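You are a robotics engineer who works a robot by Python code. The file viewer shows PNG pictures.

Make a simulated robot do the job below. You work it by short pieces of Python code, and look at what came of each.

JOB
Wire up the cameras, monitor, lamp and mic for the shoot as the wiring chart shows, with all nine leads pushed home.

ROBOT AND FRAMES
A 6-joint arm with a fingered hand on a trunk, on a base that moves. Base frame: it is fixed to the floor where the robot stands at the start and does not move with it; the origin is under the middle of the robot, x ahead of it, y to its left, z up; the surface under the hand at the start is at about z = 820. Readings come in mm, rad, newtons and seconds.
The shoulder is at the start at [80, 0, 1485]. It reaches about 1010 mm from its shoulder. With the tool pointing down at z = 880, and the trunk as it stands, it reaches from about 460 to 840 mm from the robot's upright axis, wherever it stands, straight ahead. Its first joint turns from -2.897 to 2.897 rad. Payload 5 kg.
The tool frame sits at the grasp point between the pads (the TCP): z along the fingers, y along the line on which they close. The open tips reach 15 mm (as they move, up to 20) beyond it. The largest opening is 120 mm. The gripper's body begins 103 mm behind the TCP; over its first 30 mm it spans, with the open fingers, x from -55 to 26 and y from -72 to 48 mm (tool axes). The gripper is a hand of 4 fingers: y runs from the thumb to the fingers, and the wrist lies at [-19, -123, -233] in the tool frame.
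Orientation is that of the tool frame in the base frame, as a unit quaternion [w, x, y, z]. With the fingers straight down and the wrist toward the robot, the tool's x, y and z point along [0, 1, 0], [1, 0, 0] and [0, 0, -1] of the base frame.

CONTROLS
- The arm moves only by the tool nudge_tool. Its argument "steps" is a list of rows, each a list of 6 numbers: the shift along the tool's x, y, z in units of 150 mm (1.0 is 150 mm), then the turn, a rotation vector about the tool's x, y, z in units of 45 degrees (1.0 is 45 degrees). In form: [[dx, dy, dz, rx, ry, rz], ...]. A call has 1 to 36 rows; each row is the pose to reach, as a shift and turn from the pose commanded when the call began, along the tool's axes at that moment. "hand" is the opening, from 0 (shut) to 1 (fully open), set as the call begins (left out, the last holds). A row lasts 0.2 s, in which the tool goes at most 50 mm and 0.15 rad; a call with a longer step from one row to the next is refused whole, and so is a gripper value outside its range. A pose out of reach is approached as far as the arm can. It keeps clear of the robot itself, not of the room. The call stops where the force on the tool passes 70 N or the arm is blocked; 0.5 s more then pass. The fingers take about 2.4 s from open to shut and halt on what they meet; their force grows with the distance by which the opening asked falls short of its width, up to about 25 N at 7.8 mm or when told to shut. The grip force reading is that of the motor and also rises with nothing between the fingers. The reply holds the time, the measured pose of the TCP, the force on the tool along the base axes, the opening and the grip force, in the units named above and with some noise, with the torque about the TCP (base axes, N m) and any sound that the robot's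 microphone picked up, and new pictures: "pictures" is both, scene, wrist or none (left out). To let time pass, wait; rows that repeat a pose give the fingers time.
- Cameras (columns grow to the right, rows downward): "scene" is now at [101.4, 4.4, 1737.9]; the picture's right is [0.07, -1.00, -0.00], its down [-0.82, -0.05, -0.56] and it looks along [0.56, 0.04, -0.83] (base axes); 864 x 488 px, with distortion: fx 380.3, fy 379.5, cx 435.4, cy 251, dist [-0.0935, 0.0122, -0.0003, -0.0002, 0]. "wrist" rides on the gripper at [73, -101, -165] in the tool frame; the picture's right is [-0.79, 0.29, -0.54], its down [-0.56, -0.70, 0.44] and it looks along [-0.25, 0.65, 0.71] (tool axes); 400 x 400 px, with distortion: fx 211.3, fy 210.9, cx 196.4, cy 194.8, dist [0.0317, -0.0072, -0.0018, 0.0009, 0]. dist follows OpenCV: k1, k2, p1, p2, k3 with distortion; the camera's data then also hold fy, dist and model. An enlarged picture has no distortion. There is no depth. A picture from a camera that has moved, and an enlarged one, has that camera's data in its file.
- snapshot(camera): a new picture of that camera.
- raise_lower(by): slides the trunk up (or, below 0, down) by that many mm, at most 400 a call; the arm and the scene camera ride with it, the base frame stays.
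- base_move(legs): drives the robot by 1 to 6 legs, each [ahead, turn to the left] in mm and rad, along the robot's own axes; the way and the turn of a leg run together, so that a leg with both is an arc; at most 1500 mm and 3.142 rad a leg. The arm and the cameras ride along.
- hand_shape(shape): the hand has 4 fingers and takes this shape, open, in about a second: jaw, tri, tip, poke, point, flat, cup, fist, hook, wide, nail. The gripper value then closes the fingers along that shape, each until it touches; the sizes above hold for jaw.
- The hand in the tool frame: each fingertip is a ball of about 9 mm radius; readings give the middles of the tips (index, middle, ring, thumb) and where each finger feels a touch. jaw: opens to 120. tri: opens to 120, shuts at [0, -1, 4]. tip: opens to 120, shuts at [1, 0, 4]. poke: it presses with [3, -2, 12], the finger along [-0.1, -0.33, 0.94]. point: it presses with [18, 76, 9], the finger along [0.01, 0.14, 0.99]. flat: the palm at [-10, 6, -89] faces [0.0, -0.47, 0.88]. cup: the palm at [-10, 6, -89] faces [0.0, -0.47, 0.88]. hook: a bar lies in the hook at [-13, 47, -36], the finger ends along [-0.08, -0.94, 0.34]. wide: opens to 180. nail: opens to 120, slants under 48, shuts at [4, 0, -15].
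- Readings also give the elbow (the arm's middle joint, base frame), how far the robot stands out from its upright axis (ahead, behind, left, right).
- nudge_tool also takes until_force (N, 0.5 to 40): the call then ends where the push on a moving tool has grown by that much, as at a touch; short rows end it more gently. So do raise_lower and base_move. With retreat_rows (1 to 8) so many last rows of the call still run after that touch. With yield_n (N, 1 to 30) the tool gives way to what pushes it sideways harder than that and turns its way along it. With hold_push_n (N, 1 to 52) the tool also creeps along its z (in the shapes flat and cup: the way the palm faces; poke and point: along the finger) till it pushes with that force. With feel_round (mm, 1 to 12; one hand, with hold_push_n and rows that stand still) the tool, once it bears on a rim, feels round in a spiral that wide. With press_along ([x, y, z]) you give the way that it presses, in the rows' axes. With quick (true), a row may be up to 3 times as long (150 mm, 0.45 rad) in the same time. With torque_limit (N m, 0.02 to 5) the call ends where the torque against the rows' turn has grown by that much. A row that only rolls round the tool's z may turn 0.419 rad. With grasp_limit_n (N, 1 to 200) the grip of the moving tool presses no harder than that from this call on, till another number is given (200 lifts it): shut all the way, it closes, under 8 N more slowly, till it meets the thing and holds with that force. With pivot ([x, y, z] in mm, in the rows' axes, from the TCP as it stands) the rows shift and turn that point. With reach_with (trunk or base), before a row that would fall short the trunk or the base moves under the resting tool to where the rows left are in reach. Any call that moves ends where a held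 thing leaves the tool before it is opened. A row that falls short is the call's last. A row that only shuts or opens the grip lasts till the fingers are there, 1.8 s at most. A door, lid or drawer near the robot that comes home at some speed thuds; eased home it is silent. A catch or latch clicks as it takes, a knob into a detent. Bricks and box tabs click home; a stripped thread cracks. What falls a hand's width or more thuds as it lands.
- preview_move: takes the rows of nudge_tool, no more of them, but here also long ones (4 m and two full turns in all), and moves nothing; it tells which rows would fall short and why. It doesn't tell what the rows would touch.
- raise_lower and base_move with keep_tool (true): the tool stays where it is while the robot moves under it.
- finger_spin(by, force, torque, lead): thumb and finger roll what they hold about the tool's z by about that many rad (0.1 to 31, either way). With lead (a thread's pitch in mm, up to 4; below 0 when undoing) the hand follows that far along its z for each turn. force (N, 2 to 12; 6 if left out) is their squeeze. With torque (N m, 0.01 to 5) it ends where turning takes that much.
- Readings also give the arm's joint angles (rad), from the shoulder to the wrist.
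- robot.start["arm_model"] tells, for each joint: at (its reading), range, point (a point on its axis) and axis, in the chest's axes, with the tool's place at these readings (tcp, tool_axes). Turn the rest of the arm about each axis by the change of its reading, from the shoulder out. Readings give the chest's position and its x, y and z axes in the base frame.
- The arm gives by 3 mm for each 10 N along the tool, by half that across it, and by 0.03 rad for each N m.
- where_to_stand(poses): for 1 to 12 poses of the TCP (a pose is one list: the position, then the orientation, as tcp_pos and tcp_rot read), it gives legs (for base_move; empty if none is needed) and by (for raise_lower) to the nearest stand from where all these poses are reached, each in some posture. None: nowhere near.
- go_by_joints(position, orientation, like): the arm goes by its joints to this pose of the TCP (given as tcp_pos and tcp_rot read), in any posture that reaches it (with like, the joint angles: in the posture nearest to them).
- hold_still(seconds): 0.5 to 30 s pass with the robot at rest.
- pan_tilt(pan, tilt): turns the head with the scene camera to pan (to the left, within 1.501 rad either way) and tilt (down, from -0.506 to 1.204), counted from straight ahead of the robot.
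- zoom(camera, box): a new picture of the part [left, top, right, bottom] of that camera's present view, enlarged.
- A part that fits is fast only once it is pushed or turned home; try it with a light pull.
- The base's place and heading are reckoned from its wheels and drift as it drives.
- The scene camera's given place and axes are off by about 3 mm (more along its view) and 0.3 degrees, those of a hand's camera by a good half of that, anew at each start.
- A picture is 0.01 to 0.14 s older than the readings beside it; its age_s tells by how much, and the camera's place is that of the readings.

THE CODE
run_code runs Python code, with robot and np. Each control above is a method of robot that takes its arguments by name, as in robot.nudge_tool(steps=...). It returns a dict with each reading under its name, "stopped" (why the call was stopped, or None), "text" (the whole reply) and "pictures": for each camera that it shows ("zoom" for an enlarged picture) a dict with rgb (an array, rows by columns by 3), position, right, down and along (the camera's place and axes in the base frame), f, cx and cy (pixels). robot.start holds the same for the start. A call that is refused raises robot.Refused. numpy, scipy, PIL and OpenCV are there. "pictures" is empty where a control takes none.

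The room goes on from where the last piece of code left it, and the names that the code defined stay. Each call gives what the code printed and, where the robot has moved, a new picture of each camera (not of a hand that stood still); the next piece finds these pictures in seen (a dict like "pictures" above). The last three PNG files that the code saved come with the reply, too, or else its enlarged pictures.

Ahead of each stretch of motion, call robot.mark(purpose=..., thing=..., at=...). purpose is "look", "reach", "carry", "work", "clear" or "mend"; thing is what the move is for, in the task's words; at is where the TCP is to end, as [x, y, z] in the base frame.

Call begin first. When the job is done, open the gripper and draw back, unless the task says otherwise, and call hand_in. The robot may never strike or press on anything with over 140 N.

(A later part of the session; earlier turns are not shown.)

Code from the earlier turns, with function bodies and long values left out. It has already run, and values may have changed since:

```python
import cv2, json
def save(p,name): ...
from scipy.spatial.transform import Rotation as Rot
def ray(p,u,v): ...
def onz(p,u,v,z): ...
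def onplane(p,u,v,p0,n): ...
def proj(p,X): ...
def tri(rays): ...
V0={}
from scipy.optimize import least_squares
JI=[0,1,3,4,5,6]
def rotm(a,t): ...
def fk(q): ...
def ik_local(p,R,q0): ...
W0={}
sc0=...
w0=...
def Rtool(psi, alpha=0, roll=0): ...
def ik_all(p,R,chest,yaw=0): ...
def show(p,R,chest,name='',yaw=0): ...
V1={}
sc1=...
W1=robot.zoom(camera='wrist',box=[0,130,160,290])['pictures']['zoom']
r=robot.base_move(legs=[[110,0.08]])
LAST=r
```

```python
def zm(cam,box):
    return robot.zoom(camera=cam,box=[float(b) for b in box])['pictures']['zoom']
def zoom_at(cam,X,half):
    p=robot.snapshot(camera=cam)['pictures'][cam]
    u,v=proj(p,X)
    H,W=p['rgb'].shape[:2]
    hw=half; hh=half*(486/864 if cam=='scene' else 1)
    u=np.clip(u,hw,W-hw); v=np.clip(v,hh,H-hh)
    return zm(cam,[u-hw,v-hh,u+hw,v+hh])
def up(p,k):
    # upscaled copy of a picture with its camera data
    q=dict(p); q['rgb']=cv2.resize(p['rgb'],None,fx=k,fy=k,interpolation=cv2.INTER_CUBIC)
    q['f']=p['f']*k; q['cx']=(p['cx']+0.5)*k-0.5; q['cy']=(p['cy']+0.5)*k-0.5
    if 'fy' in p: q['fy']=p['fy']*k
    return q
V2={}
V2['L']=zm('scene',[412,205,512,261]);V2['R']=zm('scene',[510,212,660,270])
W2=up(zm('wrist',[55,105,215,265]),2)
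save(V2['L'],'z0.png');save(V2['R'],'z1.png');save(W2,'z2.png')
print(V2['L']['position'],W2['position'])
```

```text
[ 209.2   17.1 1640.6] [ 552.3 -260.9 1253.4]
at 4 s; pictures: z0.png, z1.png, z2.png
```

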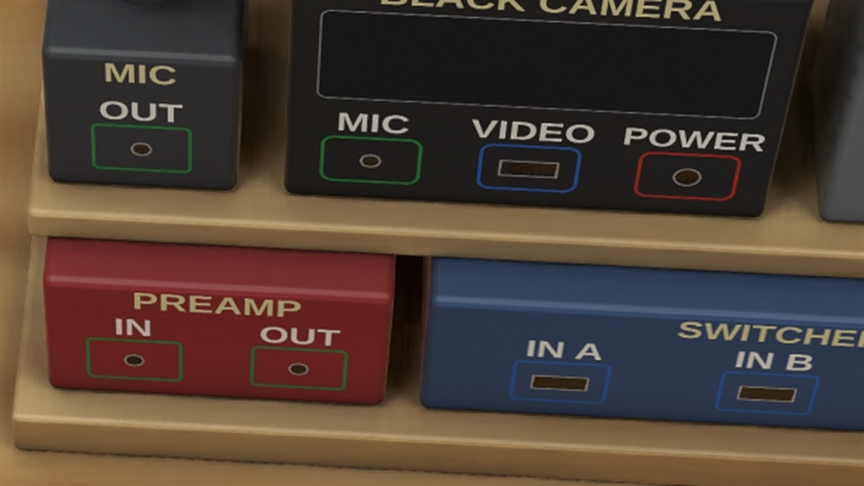

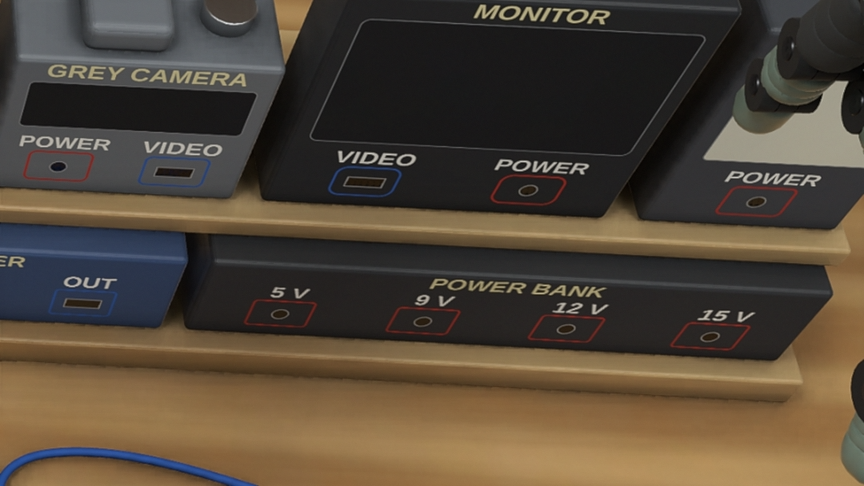

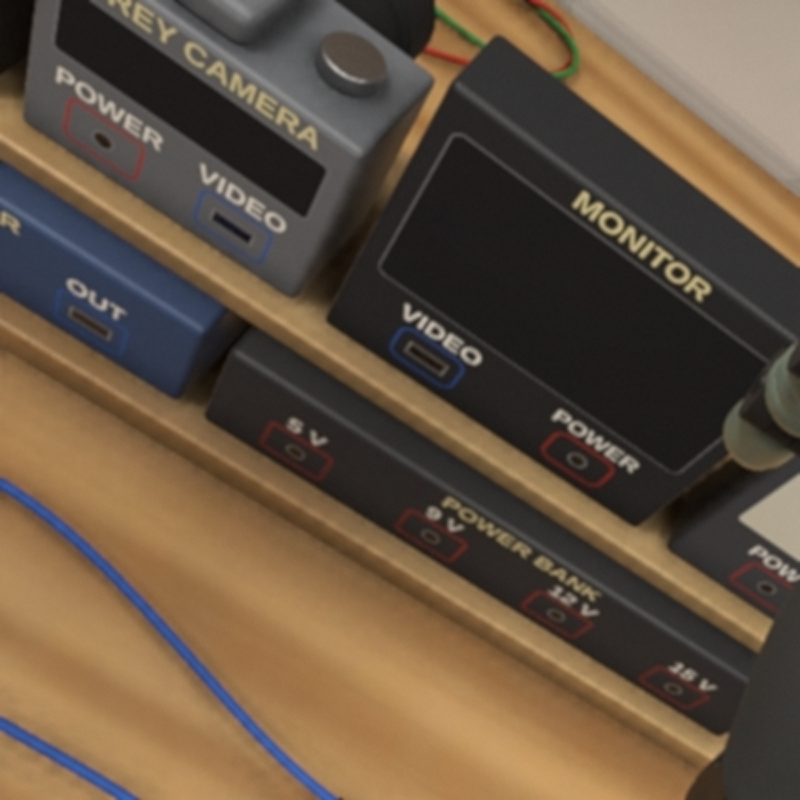

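```python
sc2=dict(MICOUT=('L',141.5,149),BCMIC=('L',370.5,160.5),BCVID=('L',528.5,169),BCPOW=('L',686.5,177),PREIN=('L',134,360.5),PREOUT=('L',298.5,369),SWA=('L',559.5,383),SWB=('L',767.5,394),GCPOW=('R',59,166.5),GCVID=('R',174,172.5),MONVID=('R',364.5,182),MONPOW=('R',528,190.5),LAMP=('R',756.5,202),SWOUT=('R',82.5,303.5),V5=('R',279.5,314),V9=('R',422.5,322),V12=('R',566,329),V15=('R',710,337))
w2=dict(GCPOW=(103.5,141),GCVID=(232,226),SWOUT=(91,323),MONVID=(427,359),MONPOW=(577,460),LAMP=(767,588),V5=(296,452),V9=(431,537),V12=(556,615),V15=(673,688))
for n in w2:
    a=sc2[n]
    X,e=tri([ray(V2[a[0]],a[1],a[2]),ray(W2,*w2[n])])
    X2,e2=tri([ray(W0[w0[n][0]],*w0[n][1:]),ray(W2,*w2[n])])
    print(n,X,np.round(e,1),X2,np.round(e2,1))
V2['red']=zoom_at('scene',[575,-113,820],36)
V2['blueC']=zoom_at('scene',[660,-332,825],36)
W2b=up(zoom_at('wrist',[660,-332,825],34),2)
save(V2['red'],'z0.png');save(V2['blueC'],'z1.png');save(W2b,'z2.png')
```

```text
GCPOW [ 803.415 -103.512  914.418] [0.2 0.2] [810.56  -99.642 904.667] [0.7 0.7]
GCVID [ 808.123 -153.826  914.314] [0.6 0.6] [ 821.456 -148.897  897.575] [0.5 0.5]
SWOUT [ 781.155 -127.686  844.381] [0.1 0.1] [ 786.199 -124.774  835.657] [0. 0.]
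MONVID [ 817.903 -237.891  910.831] [0.4 0.4] [ 822.7   -237.263  905.111] [0.2 0.2]
MONPOW [ 826.077 -310.023  908.356] [0.6 0.6] [ 820.928 -308.832  915.433] [0.2 0.2]
LAMP [ 848.294 -418.306  892.223] [0.6 0.6] [ 828.968 -407.656  916.115] [0.4 0.4]
V5 [ 790.575 -218.484  841.682] [0. 0.] [ 789.993 -218.602  842.793] [0. 0.]
V9 [ 798.049 -284.785  838.608] [0. 0.] [ 793.042 -283.82   846.341] [0.6 0.6]
V12 [ 805.946 -351.535  835.624] [0.2 0.2] [ 799.426 -349.043  845.275] [0.6 0.6]
V15 [ 816.914 -421.27   827.86 ] [0.4 0.4] [ 808.632 -416.646  840.901] [0.1 0.1]
at 4 s; pictures: z0.png, z1.png, z2.png
```

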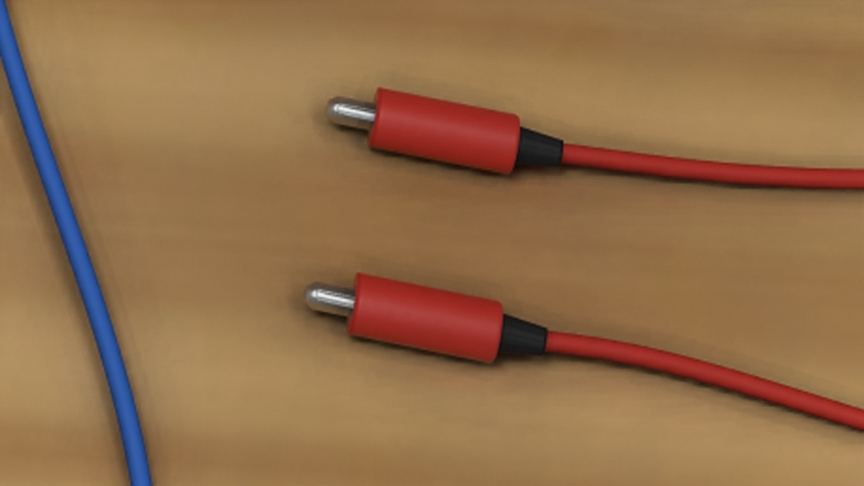

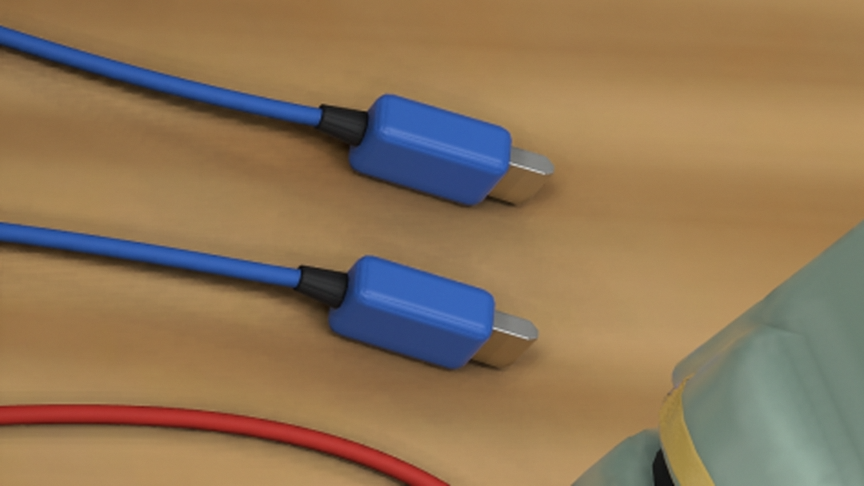

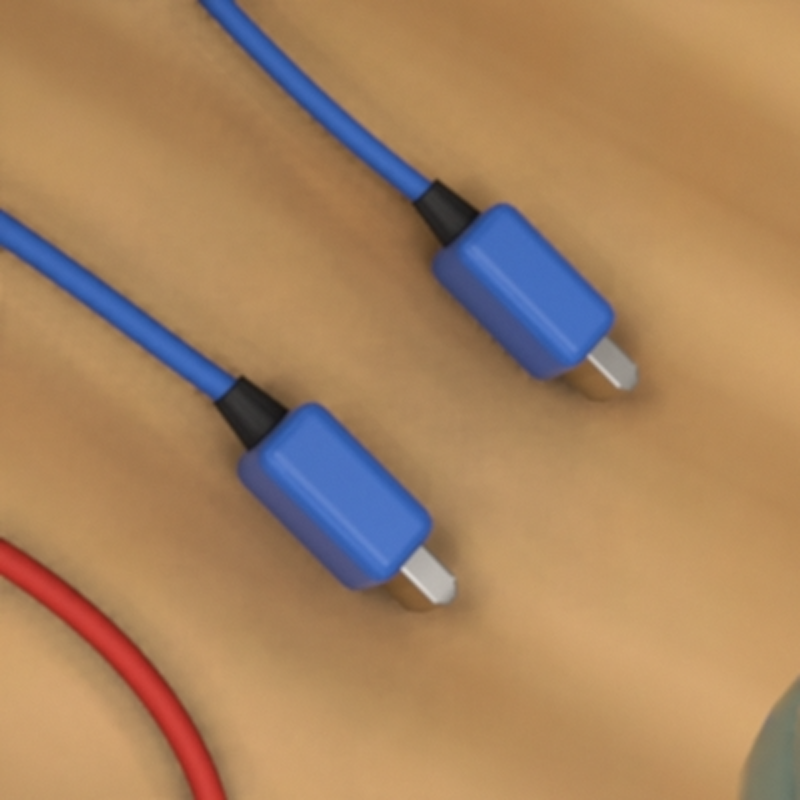

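```python
from scipy.spatial.transform import Slerp
def q2R(q): return Rot.from_quat([q[1],q[2],q[3],q[0]]).as_matrix()
def R2q(R):
    q=Rot.from_matrix(R).as_quat(); return [float(q[3]),float(q[0]),float(q[1]),float(q[2])]
def pose(r=None):
    r=r or LAST
    return np.array(r['tcp_pos'],float),q2R(r['tcp_rot'])
def brief(r):
    p,R=pose(r)
    print('t',r['clock'],'p',p,'F',r['contact_force'],'T',r['ft_torque'],'w',r['width'],'ff',r['finger_force'],'stop',r['stopped'])
    print('   tips',r['fingertips'][0],r['fingertips'][3],'q',r['joint angles'])
    known=('clock','tcp_pos','tcp_rot','contact_force','ft_torque','width','finger_force','shape','fingertips','joint angles','elbow','trunk travel','robot x','stands out','chest','head pan')
    for l in r['text'].split('\n'):
        if not l.startswith(known): print('   >',l)
def path_rows(way,p0=None,R0_=None,vmax=40.,wmax=0.12,ease=True,blend=25.):
    # way: list of (p,R); returns poses along a rounded, eased path
    if p0 is None: p0,R0_=pose()
    Ps=[p0]+[np.array(w[0],float) for w in way]; Rs=[R0_]+[w[1] for w in way]
    dense=[];
    for i in range(len(Ps)-1):
        rv=Rot.from_matrix(Rs[i+1]@Rs[i].T).as_rotvec()
        L=max(np.linalg.norm(Ps[i+1]-Ps[i])/vmax,np.linalg.norm(rv)/wmax,1e-3)
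        n=max(2,int(np.ceil(L*20)))
        for k in range(n):
            s=k/n; dense.append((Ps[i]+s*(Ps[i+1]-Ps[i]),Rot.from_rotvec(s*rv).as_matrix()@Rs[i]))
    dense.append((Ps[-1],Rs[-1]))
    N=len(dense)-1
    if len(Ps)>2 and blend>0:
        h=int(20*blend/vmax); D=np.array([d[0] for d in dense]); new=[]
        for i in range(N+1):
            k=min(h,i,N-i)
            new.append((D[i-k:i+k+1].mean(0),Rot.from_matrix([d[1] for d in dense[i-k:i+k+1]]).mean().as_matrix()))
        dense=new
    L=N/20.
    n=max(1,int(np.ceil(L+(1.2 if ease else 0))))
    if ease and n>2:
        v=np.ones(n); v[0]=0.55; v[-1]=0.35
        if n>4: v[-2]=0.8
        s=np.cumsum(v)/v.sum()
    else: s=np.arange(1,n+1)/n
    return [dense[int(round(x*N))] for x in s]
def to_rows(poses,p0,R0_):
    return [[float(x) for x in np.r_[R0_.T@(p-p0)/150.,Rot.from_matrix(R0_.T@R).as_rotvec()/(np.pi/4)]] for p,R in poses]
def nudge(rows,quiet=False,**kw):
    global LAST
    r=robot.nudge_tool(steps=rows,**kw); LAST=r
    if not quiet: brief(r)
    return r
def move(way,vmax=40.,wmax=0.12,ease=True,blend=25.,check=True,**kw):
    p0,R0_=pose()
    rows=to_rows(path_rows(way,p0,R0_,vmax,wmax,ease,blend),p0,R0_)
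    assert len(rows)<=36,len(rows)
    return nudge(rows,**kw)
def preview(way,**kw):
    p0,R0_=pose()
    rows=to_rows(path_rows(way,p0,R0_,**kw),p0,R0_)
    r=robot.preview_move(steps=rows); print(len(rows),r['text'] if isinstance(r,dict) else r)
def chest():
    return np.array(LAST['chest position']),np.arctan2(LAST['chest axes'][0][1],LAST['chest axes'][0][0])
def track(way,verbose=True):
    # follow a path with my own IK from the present joints
    c,yaw=chest(); Rz=rotm(np.array([0,0,1.]),yaw); q=np.array(LAST['joint angles']); out=[]
    for p,R in path_rows(way):
        q,e=ik_local(Rz.T@(p-c),Rz.T@R,q); out.append(np.r_[q[JI],e,Rz@fk(q)[2][3]+c])
    out=np.array(out)
    if verbose: print('rows',len(out),'min',out[:,:6].min(0).round(2),'max',out[:,:6].max(0).round(2),'err',out[:,6].max().round(1),'end',out[-1].round(2))
    return out
ZU,ZL=914.5,845.
LOW=['PREIN','PREOUT','SWA','SWB','SWOUT','V5','V9','V12','V15']
SK={n:onz(V2[a[0]],a[1],a[2],ZL if n in LOW else ZU) for n,a in sc2.items()}
for grp in (LOW,[n for n in SK if n not in LOW]):
    A=np.array([SK[n] for n in grp]); k=np.polyfit(A[:,1],A[:,0],1); print(np.degrees(np.arctan(-k[0])),k,(A[:,0]-np.polyval(k,A[:,1])).round(1))
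for n in SK: print(n,SK[n])
for nm,a,b in [('rA',(328,110),(563,153)),('rB',(306,295),(547,341))]:
    A=onz(V2['red'],*a,821);B=onz(V2['red'],*b,821); d=A-B
    print(nm,A,B,np.linalg.norm(d),np.degrees(np.arctan2(d[1],d[0])))
print('blueC relief end',tri([ray(V2['blueC'],319,116),ray(W2b,425,192)]),tri([ray(V2['blueC'],298,277),ray(W2b,228,389)]))
```

```text
4.826631666294505 [ -0.084 769.696] [-0.   0.  -0.  -0.   0.1  0.  -0.2  0.2 -0. ]
4.8016877957670205 [ -0.084 794.399] [ 0.   0.1 -0.1 -0.   0.  -0.1  0.1 -0.   0. ]
MICOUT [784.283 120.735 914.5  ]
BCMIC [789.798  55.883 914.5  ]
BCVID [793.383  11.31  914.5  ]
BCPOW [797.134 -33.084 914.5  ]
PREIN [759.512 120.082 845.   ]
PREOUT [763.715  71.288 845.   ]
SWA [770.168  -5.788 845.   ]
SWB [775.339 -66.885 845.   ]
GCPOW [ 803.094 -103.497  914.5  ]
GCVID [ 807.241 -153.753  914.5  ]
MONVID [ 814.321 -236.565  914.5  ]
MONPOW [ 820.165 -307.191  914.5  ]
LAMP [ 828.49  -405.244  914.5  ]
SWOUT [ 780.54  -127.596  845.   ]
V5 [ 788.105 -217.513  845.   ]
V9 [ 793.35 -282.38  845.  ]
V12 [ 799.168 -347.198  845.   ]
V15 [ 804.426 -411.864  845.   ]
rA [599.536 -92.162 821.   ] [ 597.187 -138.919  821.   ] 46.81612700708421 87.12425842201331
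rB [559.632 -89.607 821.   ] [ 557.129 -136.381  821.   ] 46.84146240311866 86.93702180643757
blueC relief end (array([ 692.41 , -317.747,  813.492]), [np.float64(1.0439189631326533), np.float64(1.0439189631326111)]) (array([ 651.519, -308.991,  815.559]), [np.float64(1.0710762589624039), np.float64(1.0710762589623744)])
at 4 s; pictures: none, as the robot has not moved
```

```python
PSI=4.82
Rg=Rtool(87,35)
way=[(np.array([600,-125,868.]),Rg)]
track(way)
robot.mark(purpose='reach',thing='red lead, first plug',at=[600,-122,822])
r=move(way,hand=26/120)
```

```text
rows 9 min [ 0.87  0.05  1.82  0.56 -1.97 -0.52] max [ 0.89  0.57  1.92  0.84 -1.63 -0.35] err 0.0 end [  0.87   0.05   1.82   0.84  -1.63  -0.36   0.   231.02 -31.34 983.01]
t 6.3 p [ 600.2 -124.5  867. ] F [0.6, -0.8, -0.2] T [0.01, 0.04, 0.04] w 27.1 ff 0.2 stop None
   tips [3.7, 21.9, -15.1] [3.6, -25.3, -16.1] q [0.867, 0.052, 0.0, 1.822, 0.84, -1.634, -0.361]
   > joints allow a turn about the tool's z of: [1.396, -1.047]
at 6 s; pictures: scene, wrist
```

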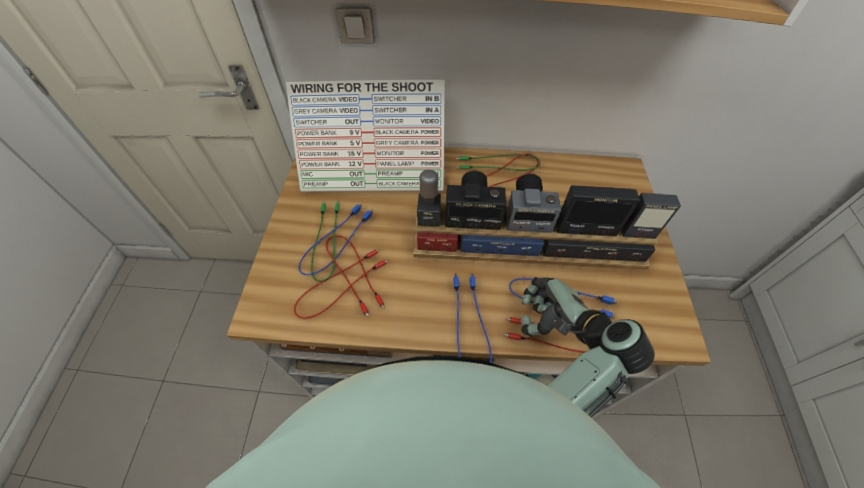

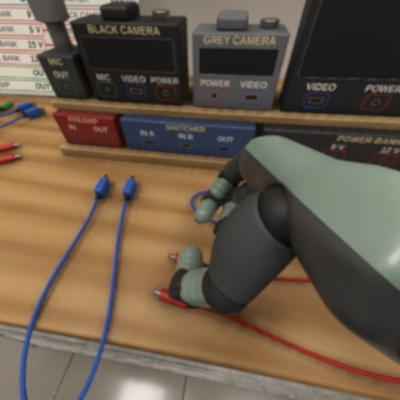

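```python
A1=zoom_at('scene',[600,-125,860],40)
A2=up(zm('wrist',[140,190,260,310]),2)
A3=up(zm('wrist',[60,30,260,230]),2)
save(A1,'z0.png');save(A2,'z1.png');save(A3,'z2.png')
print({k:v for k,v in A2.items() if k!='rgb'})
p,R=pose()
for t in (LAST['fingertips'][0],LAST['fingertips'][3]):
    X=p+R@np.array(t); print(X,proj(A1,X),proj(A2,X))
for n in ['BCMIC','BCVID','BCPOW','GCPOW','GCVID','PREOUT','SWA','SWB','SWOUT']: print(n,proj(A3,SK[n]))
```

```text
{'position': array([ 499.4, -153.5, 1045.2]), 'right': array([ 0.242, -0.97 , -0.009]), 'down': array([-0.711, -0.171, -0.682]), 'along': array([ 0.66 ,  0.171, -0.731]), 'f': 1412.0, 'cx': 376.9, 'cy': 32.7, 'age_s': 0.027}
[ 621.83  -131.175  881.453] [479.273 107.282] [441.579 176.432]
[ 574.655 -129.55   882.304] [469.656 309.883] [347.226 469.512]
BCMIC [197.352 251.548]
BCVID [309.87  258.498]
BCPOW [425.858 265.45 ]
GCPOW [617.813 276.943]
GCVID [761.16  285.657]
PREOUT [183.418 442.394]
SWA [359.857 457.903]
SWB [506.266 470.689]
SWOUT [657.83  483.832]
at 6 s; pictures: z0.png, z1.png, z2.png
```

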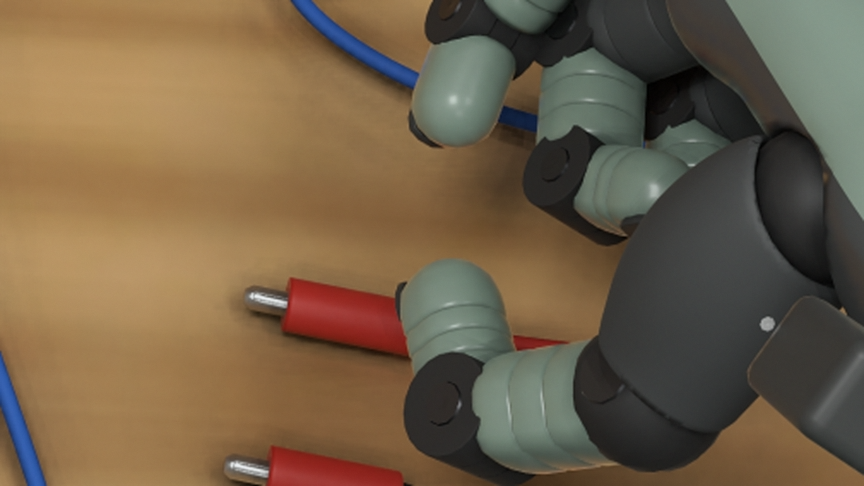

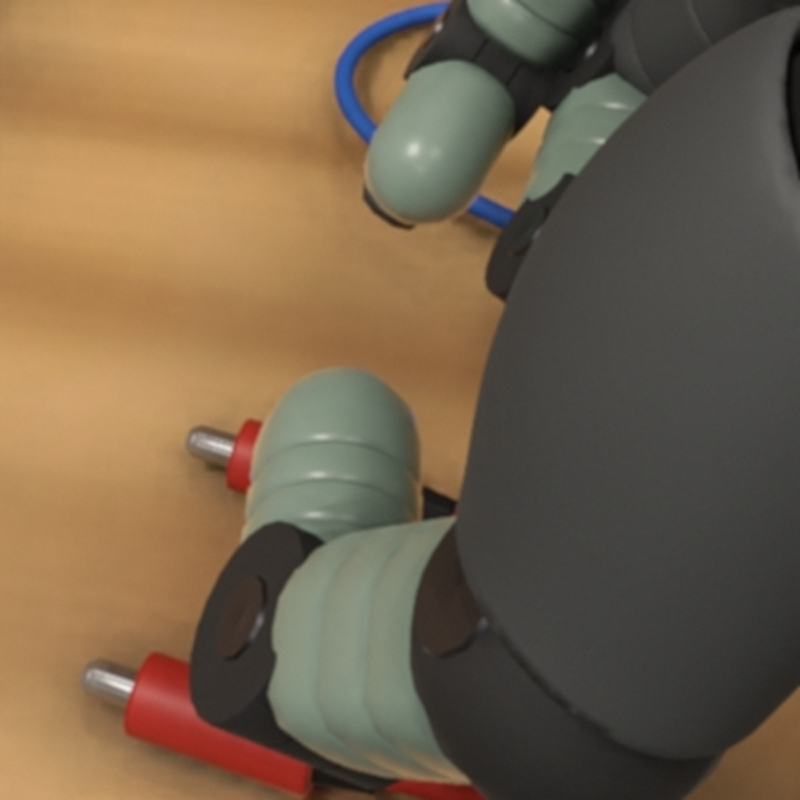

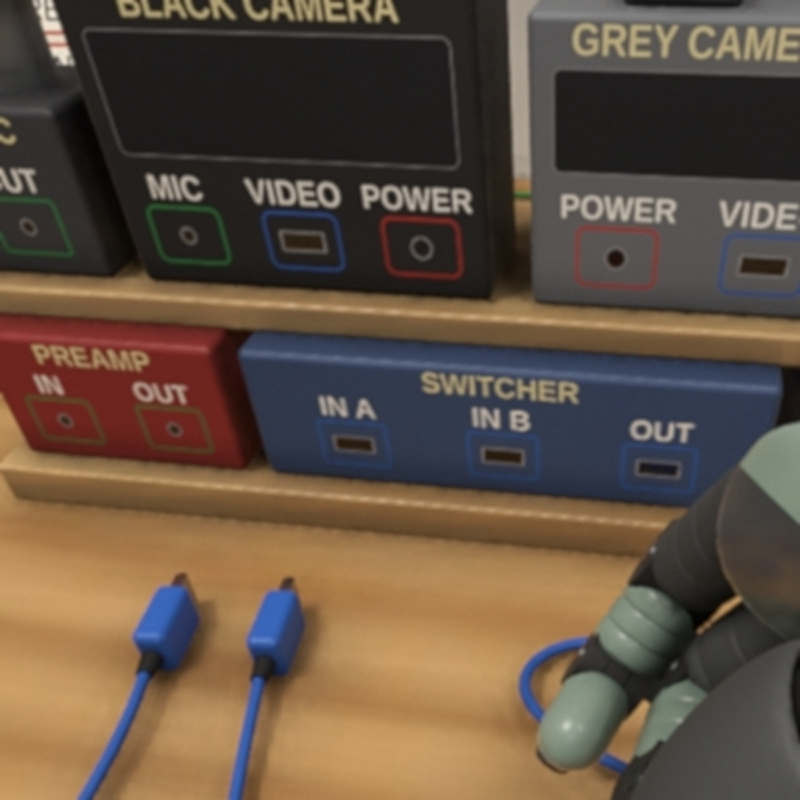

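```python
def T2(a,pa,b,pb):
    X,e=tri([ray(a,*pa),ray(b,*pb)]); return X,round(e[0],2)
p,R=pose()
for nm,a,b in [('index',(456,103),(421,167)),('thumb',(452,307),(337,452)),('knuckle',(445,403),(243,615)),('nail i',(421,133),(383,213)),('tipA',(246,298),(188,438)),('tipB',(224,467),(83,676))]:
    X,e=T2(A1,a,A2,b); print(nm,X,e,'tool',R.T@(X-p))
w3=dict(MICOUT=(29,227),BCMIC=(188.5,235),BCVID=(303.5,241),BCPOW=(422,247),GCPOW=(616.5,258),GCVID=(763.5,266),PREIN=(65.5,420),PREOUT=(175,429),SWA=(353.5,443),SWB=(503,456),SWOUT=(658,468.5))
for n in w3:
    a=sc2[n]; print(n,*T2(V2[a[0]],a[1:],A3,w3[n]))
print(A1['f'],A1['position'])
```

```text
index [ 624.364 -127.242  878.461] 0.61 tool [  5.308  24.247 -10.33 ]
thumb [ 578.091 -127.028  877.222] 0.79 tool [  2.891 -21.98  -10.401]
knuckle [ 552.179 -123.79   887.392] 0.87 tool [ 10.316 -48.038 -17.559]
nail i [ 621.878 -121.93   868.15 ] 0.82 tool [ 3.644 21.526  1.095]
tipA [601.031 -92.599 820.436] 1.12 tool [-0.547 -0.623 56.443]
tipB [560.964 -89.603 818.783] 0.69 tool [ -0.671 -40.785  58.466]
MICOUT [779.915 119.408 921.188] 0.85
BCMIC [784.911  54.969 921.788] 0.92
BCVID [788.338  10.64  922.057] 1.09
BCPOW [791.718 -33.473 922.465] 1.21
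GCPOW [ 796.57  -102.941  923.212] 0.96
GCVID [ 799.971 -152.539  923.799] 0.96
PREIN [754.857 118.657 853.394] 1.03
PREOUT [759.078  70.242 853.417] 1.13
SWA [764.571  -6.229 854.676] 1.22
SWB [769.314 -66.741 854.96 ] 1.21
SWOUT [ 773.293 -126.691  856.235] 1.25
3992.2 [ 212.1   17.5 1640.4]
at 6 s; pictures: none, as the robot has not moved
```

```python
for i in range(4):
    r=robot.snapshot(camera='scene'); s=r['pictures']['scene']
    w=robot.snapshot(camera='wrist')['pictures']['wrist']
    print(s['position'],np.round(s['along'],4).tolist(),w['position'],np.round(w['along'],4).tolist())
print(r.keys()); print(r['text'])
print(LAST['text'])
p,R=pose(); print(R.T@(w['position']-p), R.T@w['along'])
```

```text
[ 212.1   17.5 1640.4] [0.5579, 0.0836, -0.8257] [ 499.4 -153.5 1045.2] [0.6602, 0.1709, -0.7313]
[ 212.1   17.5 1640.4] [0.5579, 0.0836, -0.8257] [ 499.4 -153.5 1045.2] [0.6602, 0.1709, -0.7313]
[ 212.1   17.5 1640.4] [0.5579, 0.0836, -0.8257] [ 499.4 -153.5 1045.2] [0.6602, 0.1709, -0.7313]
[ 212.1   17.5 1640.4] [0.5579, 0.0836, -0.8257] [ 499.4 -153.5 1045.2] [0.6602, 0.1709, -0.7313]
dict_keys(['stopped', 'text', 'taken', 'pictures'])
taken
clock: 6.3
tcp_pos: [600.2, -124.5, 867.0]
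tcp_rot: [-0.208, 0.691, 0.658, 0.217]
contact_force: [0.6, -0.8, -0.2]
ft_torque: [0.01, 0.04, 0.04]
width: 27.1
finger_force: 0.2
shape: nail
fingertips: [[3.7, 21.9, -15.1], [-11.7, -3.9, -55.9], [-32.1, -7.6, -66.0], [3.6, -25.3, -16.1]]
joint angles: [0.867, 0.052, 0.0, 1.822, 0.84, -1.634, -0.361]
elbow: [232.2, -31.6, 983.2]
joints allow a turn about the tool's z of: [1.396, -1.047]
trunk travel left (down, up): [-667.0, 173.0]
robot x, y, heading: [111.7, 1.8, 0.086]
stands out: [548.0, 296.0, 338.0, 367.0]
chest position: [110.8, 5.7, 1387.3]
chest axes: [[0.9966, 0.0829, -0.0001], [-0.0829, 0.9966, 0.0001], [0.0001, -0.0001, 1.0]]
head pan, tilt: [0.066, 0.972]
[  74.305  -99.617 -165.264] [-0.252  0.653  0.714]
at 6 s; pictures: none, as the robot has not moved
```

```python
OBS=[]  # (picture, cam, group id, stand id, name or fixed point, u, v, sigma_px)
def addobs(pic,cam,g,stand,pt,uv,sig): OBS.append(({k:v for k,v in pic.items() if k!='rgb'},cam,g,stand,pt,uv[0],uv[1],sig))
for n,a in sc0.items(): addobs(V0[a[0]],'s','s0',0,n,a[1:],0.7)
for n,a in sc1.items(): addobs(V1[a[0]],'s','s1',0,n,a[1:],0.7)
for n,a in sc2.items(): addobs(V2[a[0]],'s','s2',1,n,a[1:],0.7)
for n,a in w0.items(): addobs(W0[a[0]],'w','w0',0,n,a[1:],0.7)
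for n,a in w2.items(): addobs(W2,'w','w2',1,n,a,0.9)
for n,a in w3.items(): addobs(A3,'w','w3',1,n,a,0.7)
addobs(A1,'s','s3',1,'tipA',(246,298),1.5);addobs(A2,'w','w3',1,'tipA',(188,438),2.5);addobs(V2['red'],'s','s2',1,'tipA',(328,110),1.5)
addobs(A1,'s','s3',1,'tipB',(224,467),1.5);addobs(A2,'w','w3',1,'tipB',(83,676),2.5);addobs(V2['red'],'s','s2',1,'tipB',(306,295),1.5)
p,R=pose()
for t,a,b in [(LAST['fingertips'][0],(456,103),(421,167)),(LAST['fingertips'][3],(452,307),(337,452))]:
    X=p+R@np.array(t); addobs(A1,'s','s3',1,X,a,8.);addobs(A2,'w','w3',1,X,b,14.)
def corr(pic,e):
    q=dict(pic); M=np.stack([pic['right'],pic['down'],pic['along']],1)
    q['position']=np.array(pic['position'])+M@e[:3]; M2=M@Rot.from_rotvec(e[3:]).as_matrix()
    q['right'],q['down'],q['along']=M2[:,0],M2[:,1],M2[:,2]; return q
def bundle(verbose=True,ref=1):
    names=sorted({o[4] for o in OBS if isinstance(o[4],str)}); groups=sorted({o[2] for o in OBS}); stands=sorted({o[3] for o in OBS}-{ref})
    init=[]
    for n in names:
        init.append(SK[n] if n in SK else tri([ray(o[0],o[5],o[6]) for o in OBS if isinstance(o[4],str) and o[4]==n])[0])
    x0=np.r_[np.zeros(12),np.zeros(6*len(groups)),np.zeros(3*len(stands)),np.ravel(init)]
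    sg=np.r_[[2,2,3],[0.004]*3,[1.2,1.2,1.8],[0.0025]*3,np.tile([.3,.3,.3,.0006,.0006,.0006],len(groups)),np.tile([5,5,0.01],len(stands))]
    npar=len(sg)
    def res(x):
        out=[x[:npar]/sg]; Xs=x[npar:].reshape(-1,3)
        for pic,cam,g,st,pt,u,v,s in OBS:
            e=(x[:6] if cam=='s' else x[6:12])+x[12+6*groups.index(g):][:6]
            if isinstance(pt,str):
                X=Xs[names.index(pt)]
                if st!=ref:
                    d=x[12+6*len(groups)+3*stands.index(st):][:3]; X=X+np.array([d[0]-d[2]*X[1],d[1]+d[2]*(X[0]-800),0])
            else: X=pt
            M=np.stack([pic['right'],pic['down'],pic['along']],1); c=M.T@(X-pic['position'])-e[:3]; c=c-np.cross(e[3:],c)
            out.append((c[:2]/c[2]*pic['f']+[pic['cx']-u,pic['cy']-v])/s)
        for grp in (LOW,[n for n in SK if n not in LOW]):
            A=Xs[[names.index(n) for n in grp]]
            out.append((A[:,2]-A[:,2].mean())/0.1); k=np.polyfit(A[:,1],A[:,0],1); out.append((A[:,0]-np.polyval(k,A[:,1]))/0.1)
        return np.concatenate(out)
    s=least_squares(res,x0,x_scale=np.r_[sg,np.ones(len(x0)-npar)],loss='soft_l1',f_scale=2.)
    x=s.x; Xs=x[npar:].reshape(-1,3); C=np.linalg.inv(s.jac.T@s.jac); sd=np.sqrt(np.diag(C))
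    if verbose:
        print('rms',np.sqrt(np.mean(s.fun**2)),'scene',x[:3],np.degrees(x[3:6]),'wrist',x[6:9],np.degrees(x[9:12]))
        print('sd',sd[:3],np.degrees(sd[3:6]),sd[6:9],np.degrees(sd[9:12]))
        for i,g in enumerate(groups): print(g,x[12+6*i:][:3],np.degrees(x[12+6*i:][3:6]))
        print(x[12+6*len(groups):npar])
        for i,n in enumerate(names): print(n,Xs[i],sd[npar+3*i:][:3].round(1))
    return x[:6],x[6:12],dict(zip(names,Xs))
ES,EW,PTS=bundle()
```

```text
rms 0.4852857451031983 scene [ 1.336  0.376 -0.59 ] [ 0.027  0.174 -0.102] wrist [ 1.077  0.082 -5.144] [ 0.01  -0.113  0.144]
sd [1.447 1.542 1.712] [0.1   0.099 0.098] [0.865 0.78  1.646] [0.099 0.09  0.089]
s0 [-0.066  0.018 -0.202] [-0.001  0.002 -0.004]
s1 [0.013 0.014 0.091] [-0.004 -0.007 -0.011]
s2 [ 0.063 -0.001  0.091] [0.001 0.005 0.015]
s3 [ 0.019 -0.022  0.006] [ 0.005  0.003 -0.002]
w0 [ 0.078 -0.053  0.048] [0.001 0.008 0.022]
w2 [-0.25  -0.01  -0.213] [ 0.005 -0.032 -0.014]
w3 [0.229 0.068 0.071] [-0.006  0.016  0.001]
[-1.181 -0.868 -0.002]
BCMIC [780.737  51.016 926.951] [2.  0.7 1.7]
BCPOW [788.269 -36.582 926.943] [1.9 0.7 1.7]
BCVID [784.505   7.173 926.967] [1.9 0.7 1.7]
GCPOW [ 794.219 -105.645  926.935] [1.9 0.7 1.7]
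GCVID [ 798.471 -155.315  926.932] [1.9 0.8 1.7]
LAMP [ 819.852 -403.493  926.956] [1.9 1.4 1.7]
MICOUT [775.276 114.819 926.939] [2.  0.8 1.7]
MONPOW [ 811.531 -306.67   926.968] [1.8 1.1 1.7]
MONVID [ 805.498 -237.038  926.913] [1.8 1.  1.7]
PREIN [750.007 113.716 860.003] [2.  0.9 1.9]
PREOUT [754.164  65.836 860.003] [1.9 0.8 1.9]
SWA [760.654  -9.877 859.998] [1.9 0.7 1.9]
SWB [765.807 -69.647 859.978] [1.9 0.7 1.9]
SWOUT [ 771.026 -129.466  859.998] [1.9 0.8 1.9]
V12 [ 789.665 -345.635  859.993] [1.8 1.2 1.9]
V15 [ 795.192 -409.362  860.002] [1.9 1.4 1.9]
V5 [ 778.663 -218.088  859.986] [1.8 0.9 1.9]
V9 [ 784.177 -281.947  860.001] [1.8 1.1 1.9]
tipA [596.187 -95.617 830.034] [1.5 0.7 2.3]
tipB [556.482 -92.892 829.905] [1.4 0.7 2.2]
at 6 s; pictures: none, as the robot has not moved
```

```python
r=robot.hand_shape(shape='tip'); LAST=r; brief(r)
p,R=pose()
tip=PTS['tipA']; h=np.array([np.cos(np.radians(87.1)),np.sin(np.radians(87.1)),0])
G=tip-29*h
tgt=G+np.array([0,0,32.])-Rg@np.array([1,-1,4.])
print(G,tgt)
rows=to_rows([(p+(tgt-p)*k/8,Rg) for k in range(1,9)],p,R)
r=nudge(rows,hand=24/120)
def cz(cam,X,half,k=None):
    p=zoom_at(cam,X,half)
    if cam=='wrist': p=up(p,2)
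    return p
B1=cz('scene',G+[0,0,20],40);B2=up(zm('wrist',[130,180,250,300]),2)
save(B1,'z0.png');save(B2,'z1.png')
```

```text
t 7.2 p [ 599.7 -124.1  866.8] F [-0.2, 0.3, 0.9] T [-0.03, 0.01, 0.0] w 109.0 ff 0.0 stop None
   tips [0.3, 67.7, 3.0] [1.6, -67.0, 2.8] q [0.867, 0.051, 0.0, 1.824, 0.84, -1.634, -0.361]
[ 594.72  -124.58   830.034] [ 595.555 -127.741  864.737]
t 9.3 p [ 597.3 -129.5  863.8] F [0.3, 0.2, -0.2] T [0.03, 0.02, -0.05] w 23.1 ff 0.1 stop None
   tips [1.9, 18.1, 4.3] [0.4, -20.3, 3.2] q [0.883, 0.045, 0.0, 1.822, 0.841, -1.635, -0.37]
   > joints allow a turn about the tool's z of: [1.396, -1.047]
at 9 s; pictures: scene, wrist, z0.png, z1.png
```

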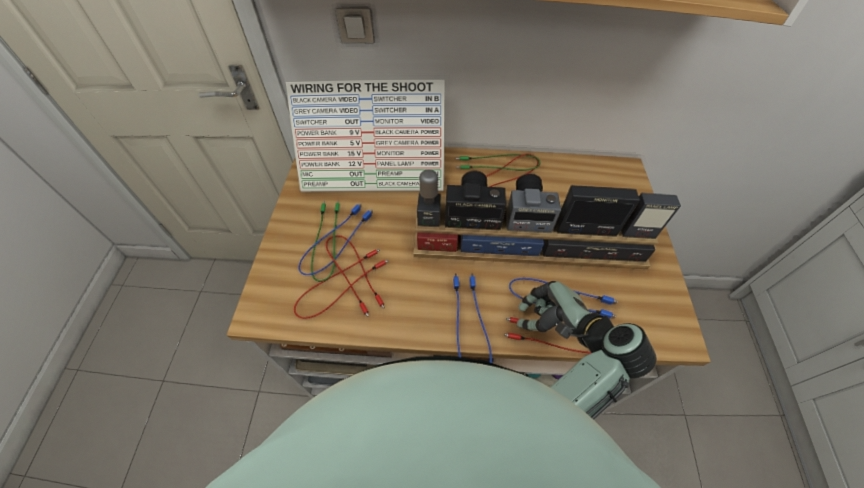

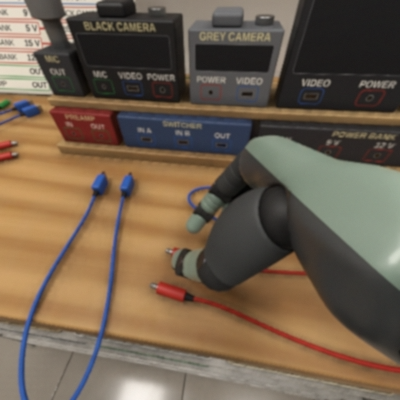

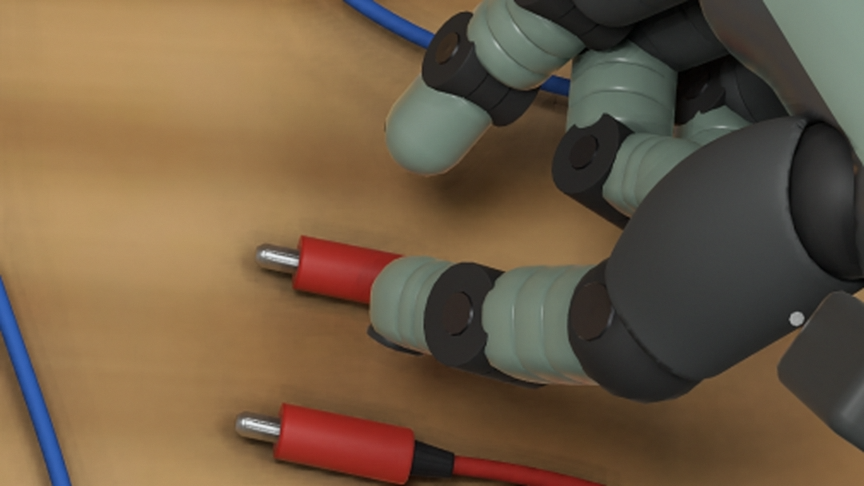

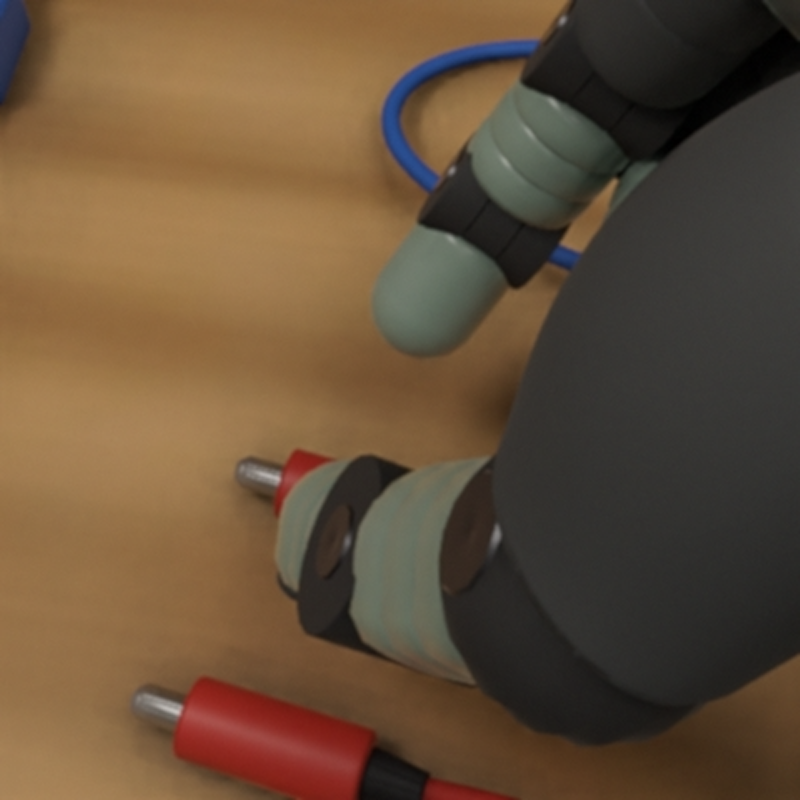

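```python
def CS(p): return corr(p,ES)
def CW(p): return corr(p,EW)
p,R=pose()
for t in (LAST['fingertips'][0],LAST['fingertips'][3]):
    X=p+R@np.array(t); print(X,proj(CS(B1),X),proj(CW(B2),X))
print('index',T2(CS(B1),(427,134),CW(B2),(423,305)))
print('tipA',T2(CS(B1),(257,255),CW(B2),(236,472)))
print('tipB',T2(CS(B1),(236,424),CW(B2),(134,701)))
print(R.T@(B2['position']-p))
```

```text
[ 615.599 -126.545  861.328] [428.215 132.525] [456.644 307.766]
[ 577.157 -126.151  861.452] [422.988 296.792] [391.346 530.55 ]
index (array([ 608.176, -123.701,  872.996]), np.float64(0.96))
tipA (array([593.164, -94.659, 836.356]), np.float64(0.21))
tipB (array([554.798, -92.024, 835.011]), np.float64(0.39))
[  76.581 -101.445 -163.403]
at 9 s; pictures: none, as the robot has not moved
```

```python
def camM(pic): return np.stack([pic['right'],pic['down'],pic['along']],1)
data=[(robot.start['tcp_pos'],robot.start['tcp_rot'],robot.start['pictures']['wrist']),([519.8,-373.6,1085.8],[0,.707,.707,-.001],W1),([658.2,-324.1,1087.6],[0,.677,.736,.001],W2),([600.2,-124.5,867.0],[-0.208,0.691,0.658,0.217],A2),(LAST['tcp_pos'],LAST['tcp_rot'],B2),(LAST['tcp_pos'],LAST['tcp_rot'],seen['wrist'])]
M0=q2R(data[0][1]).T@camM(data[0][2])
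for pp,qq,pic in data:
    R_=q2R(qq); print(R_.T@(pic['position']-np.array(pp)),np.degrees(Rot.from_matrix(R_.T@camM(pic)@M0.T).as_rotvec()),pic['position'])
print(LAST['tcp_rot'],R2q(Rg))
c,yaw=chest(); CA=np.array(LAST['chest axes']).T
pp,RR,_=fk(np.array(LAST['joint angles'])); print(CA@pp+c,LAST['tcp_pos'])
print(np.degrees(Rot.from_matrix(R@Rg.T).as_rotvec()),np.degrees(Rot.from_matrix(CA@RR@Rg.T).as_rotvec()))
print(B1['position'],B1['along'])
```

```text
[  73.065 -100.635 -165.861] [-0.  0. -0.] [ 418.6 -299.3 1351.6]
[  75.963 -101.937 -167.264] [0.043 0.025 0.046] [ 418.1 -297.4 1253.1]
[  72.033 -100.019 -165.85 ] [ 0.072 -0.158  0.026] [ 552.3 -260.9 1253.4]
[  74.305  -99.617 -165.264] [ 0.114 -0.102  0.051] [ 499.4 -153.5 1045.2]
[  76.581 -101.445 -163.403] [ 0.043 -0.033 -0.092] [ 494.6 -154.5 1041.8]
[  76.581 -101.445 -163.403] [ 0.043 -0.033 -0.092] [ 494.6 -154.5 1041.8]
[-0.207, 0.694, 0.654, 0.218] [-0.20699221302641496, 0.691801833272752, 0.6564954269642366, 0.21812428017515917]
[ 595.519 -127.371  864.702] [597.3, -129.5, 863.8]
[ 0.002  0.125 -0.36 ] [ 0.046  0.117 -0.32 ]
[ 212.1   17.4 1640.4] [ 0.558  0.084 -0.826]
at 9 s; pictures: none, as the robot has not moved
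```

```python
MT=Rot.from_matrix([Rot.from_matrix(q2R(d[1]).T@camM(d[2])).as_matrix() for d in data[:5]]).mean().as_matrix()
CT=np.array([73.,-101,-165]); print(MT.T)
def toolpic(pic):
    q=dict(pic); q['position']=CT.copy(); q['right'],q['down'],q['along']=MT[:,0],MT[:,1],MT[:,2]; return q
def campose(pic):
    R_=Rot.from_matrix(camM(pic)@MT.T).as_matrix(); return pic['position']-R_@CT,R_
def fkpose(r=None):
    r=r or LAST; CA=np.array(r['chest axes']).T
    pp,RR,_=fk(np.array(r['joint angles'])); return CA@pp+np.array(r['chest position']),Rot.from_matrix(CA@RR).as_matrix()
B3=up(zm('wrist',[60,30,260,230]),2); save(B3,'z0.png')
def refine(pa,pb,uv,h=22,s=40):
    # find in pb the patch of pa round uv
    a=cv2.cvtColor(pa['rgb'],cv2.COLOR_RGB2GRAY).astype(np.float32); b=cv2.cvtColor(pb['rgb'],cv2.COLOR_RGB2GRAY).astype(np.float32)
    T=cv2.getRectSubPix(a,(2*h+1,2*h+1),tuple(map(float,uv))); S=cv2.getRectSubPix(b,(2*(h+s)+1,2*(h+s)+1),tuple(map(float,uv)))
    m=cv2.matchTemplate(S,T,cv2.TM_CCOEFF_NORMED); _,mx,_,(i,j)=cv2.minMaxLoc(m)
    di=0.5*(m[j,i-1]-m[j,i+1])/(m[j,i-1]-2*m[j,i]+m[j,i+1]); dj=0.5*(m[j-1,i]-m[j+1,i])/(m[j-1,i]-2*m[j,i]+m[j+1,i])
    return (uv[0]+i+di-s,uv[1]+j+dj-s),mx
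w4={n:refine(A3,B3,w3[n])[0] for n in w3 if n!='MICOUT'}
OBS=[o for o in OBS if isinstance(o[4],str)]
for n,a in w4.items(): addobs(B3,'w','w4',1,n,a,0.7)
addobs(B1,'s','s4',1,'tipA',(257,255),1.5);addobs(B2,'w','w4',1,'tipA',(236,472),2.5);addobs(B1,'s','s4',1,'tipB',(236,424),1.5);addobs(B2,'w','w4',1,'tipB',(134,701),2.5)
addobs(toolpic(A2),'w','tool',1,np.array([3.7,21.9,-15.1]),(421,167),8);addobs(toolpic(A2),'w','tool',1,np.array([3.6,-25.3,-16.1]),(337,452),12);addobs(toolpic(B2),'w','tool',1,np.array([1.9,18.1,4.3]),(423,305),8)
pA=np.array([600.,-125,867.6]); pB=np.array([596.2,-127.6,864.7])
addobs(A1,'s','s3',1,pA+Rg@[3.7,21.9,-15.1],(456,103),7);addobs(A1,'s','s3',1,pA+Rg@[3.6,-25.3,-16.1],(452,307),7);addobs(B1,'s','s4',1,pB+Rg@[1.9,18.1,4.3],(427,134),7)
import inspect
def bundle(verbose=True,ref=1):
    names=sorted({o[4] for o in OBS if isinstance(o[4],str)}); groups=sorted({o[2] for o in OBS}); stands=sorted({o[3] for o in OBS}-{ref})
    init=[]
    for n in names:
        init.append(SK[n] if n in SK else tri([ray(o[0],o[5],o[6]) for o in OBS if isinstance(o[4],str) and o[4]==n])[0])
    x0=np.r_[np.zeros(12),np.zeros(6*len(groups)),np.zeros(3*len(stands)),np.ravel(init)]
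    gs={'s':[.3,.3,.3,.0005,.0005,.0005],'w':[1.1,1.1,1.1,.002,.002,.002],'t':[.2,.2,.2,.001,.001,.001]}
    sg=np.r_[[2,2,3],[0.004]*3,[1.2,1.2,1.8],[0.0025]*3,np.ravel([gs[g[0]] for g in groups]),np.tile([5,5,0.01],len(stands))]
    npar=len(sg)
    Ms=np.array([camM(o[0]) for o in OBS]); Os=np.array([o[0]['position'] for o in OBS]); Fs=np.array([o[0]['f'] for o in OBS]); UV=np.array([[o[5]-o[0]['cx'],o[6]-o[0]['cy']] for o in OBS]); SG=np.array([o[7] for o in OBS])
    ci=np.array([0 if o[1]=='s' else 1 for o in OBS]); gi=np.array([groups.index(o[2]) for o in OBS]); isn=np.array([isinstance(o[4],str) for o in OBS])
    ni=np.array([names.index(o[4]) if isinstance(o[4],str) else 0 for o in OBS]); FX=np.array([np.zeros(3) if isinstance(o[4],str) else o[4] for o in OBS]); si=np.array([stands.index(o[3])+1 if o[3]!=ref else 0 for o in OBS])
    rows=[[names.index(n) for n in grp] for grp in (LOW,[n for n in SK if n not in LOW])]
    def res(x):
        Xs=x[npar:].reshape(-1,3); e=x[:12].reshape(2,6)[ci]+x[12:12+6*len(groups)].reshape(-1,6)[gi]
        d=np.r_[np.zeros(3),x[12+6*len(groups):npar]].reshape(-1,3)[si]; X=Xs[ni]
        X=X+np.stack([d[:,0]-d[:,2]*X[:,1],d[:,1]+d[:,2]*(X[:,0]-800),0*d[:,0]],1); X=np.where(isn[:,None],X,FX)
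        c=np.einsum('nij,ni->nj',Ms,X-Os)-e[:,:3]; c=c-np.cross(e[:,3:],c)
        out=[x[:npar]/sg,((c[:,:2]/c[:,2:]*Fs[:,None]-UV)/SG[:,None]).ravel()]
        for g in rows:
            A=Xs[g]; out.append((A[:,2]-A[:,2].mean())/0.1); k=np.polyfit(A[:,1],A[:,0],1); out.append((A[:,0]-np.polyval(k,A[:,1]))/0.1)
        return np.concatenate(out)
    s=least_squares(res,x0,x_scale=np.r_[sg,np.ones(len(x0)-npar)],loss='soft_l1',f_scale=2.)
    x=s.x; Xs=x[npar:].reshape(-1,3); C=np.linalg.inv(s.jac.T@s.jac); sd=np.sqrt(np.diag(C))
    if verbose:
        print('rms',np.sqrt(np.mean(s.fun**2)),'scene',x[:3],np.degrees(x[3:6]),'wrist',x[6:9],np.degrees(x[9:12]))
        for i,g in enumerate(groups): print(g,x[12+6*i:][:3],np.degrees(x[12+6*i:][3:6]))
        print(x[12+6*len(groups):npar])
        for i,n in enumerate(names): print(n,Xs[i],sd[npar+3*i:][:3].round(1))
    return x[:6],x[6:12],dict(zip(names,Xs))
ES,EW,PTS=bundle()
print(campose(A2)[0],campose(B2)[0],fkpose()[0])
```

```text
[[-0.789  0.288 -0.542]
 [-0.56  -0.7    0.443]
 [-0.251  0.654  0.714]]
rms 0.4586832497814229 scene [0.75  0.389 0.605] [ 0.044  0.201 -0.064] wrist [ 1.765 -0.117 -3.332] [-0.019 -0.106  0.115]
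s0 [-0.038 -0.019 -0.205] [ 0.005  0.007 -0.   ]
s1 [ 0.047 -0.013  0.138] [ 0.    -0.002 -0.007]
s2 [0.013 0.018 0.064] [-0.002 -0.001  0.004]
s3 [ 0.017 -0.014  0.001] [0.003 0.002 0.   ]
s4 [-0.022  0.037  0.001] [-0.005 -0.003  0.001]
tool [ 0.031 -0.028  0.003] [ 0.009  0.01  -0.001]
w0 [-0.212 -0.121  0.158] [-0.007 -0.046  0.1  ]
w2 [-0.85  -0.072 -0.668] [ 0.015 -0.096 -0.013]
w3 [-0.145  0.389  0.204] [-0.001 -0.03   0.02 ]
w4 [ 1.823  0.587 -0.785] [-0.054  0.063 -0.027]
[-0.706 -1.3   -0.002]
BCMIC [782.122  51.482 925.252] [2.  0.9 2.2]
BCPOW [789.634 -36.271 925.256] [2.  0.8 2.2]
BCVID [785.879   7.563 925.27 ] [2.  0.9 2.2]
GCPOW [ 795.533 -105.364  925.234] [1.9 0.8 2.2]
GCVID [ 799.767 -155.104  925.226] [1.9 0.9 2.2]
LAMP [ 821.058 -403.645  925.26 ] [2.  1.4 2.2]
MICOUT [776.693 115.352 925.241] [2.  1.1 2.2]
MONPOW [ 812.775 -306.693  925.27 ] [2.  1.1 2.2]
MONVID [ 806.769 -236.965  925.215] [1.9 1.  2.2]
PREIN [751.409 114.241 858.238] [2.  1.1 2.4]
PREOUT [755.546  66.29  858.235] [2.  1.  2.4]
SWA [761.988  -9.449 858.262] [1.9 0.8 2.4]
SWB [767.118 -69.343 858.221] [1.9 0.8 2.4]
SWOUT [ 772.294 -129.199  858.241] [1.9 0.8 2.4]
V12 [ 790.842 -345.681  858.238] [1.9 1.2 2.4]
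V15 [ 796.34  -409.491  858.248] [2.  1.4 2.4]
V5 [ 779.895 -217.96   858.227] [1.9 0.9 2.4]
V9 [ 785.383 -281.909  858.244] [1.9 1.1 2.4]
tipA [597.467 -95.317 827.865] [1.4 0.7 2.5]
tipB [557.877 -92.6   827.327] [1.3 0.7 2.5]
[ 601.391 -123.791  867.801] [ 597.252 -125.447  864.674] [ 595.519 -127.371  864.702]
at 9 s; pictures: z0.png
```

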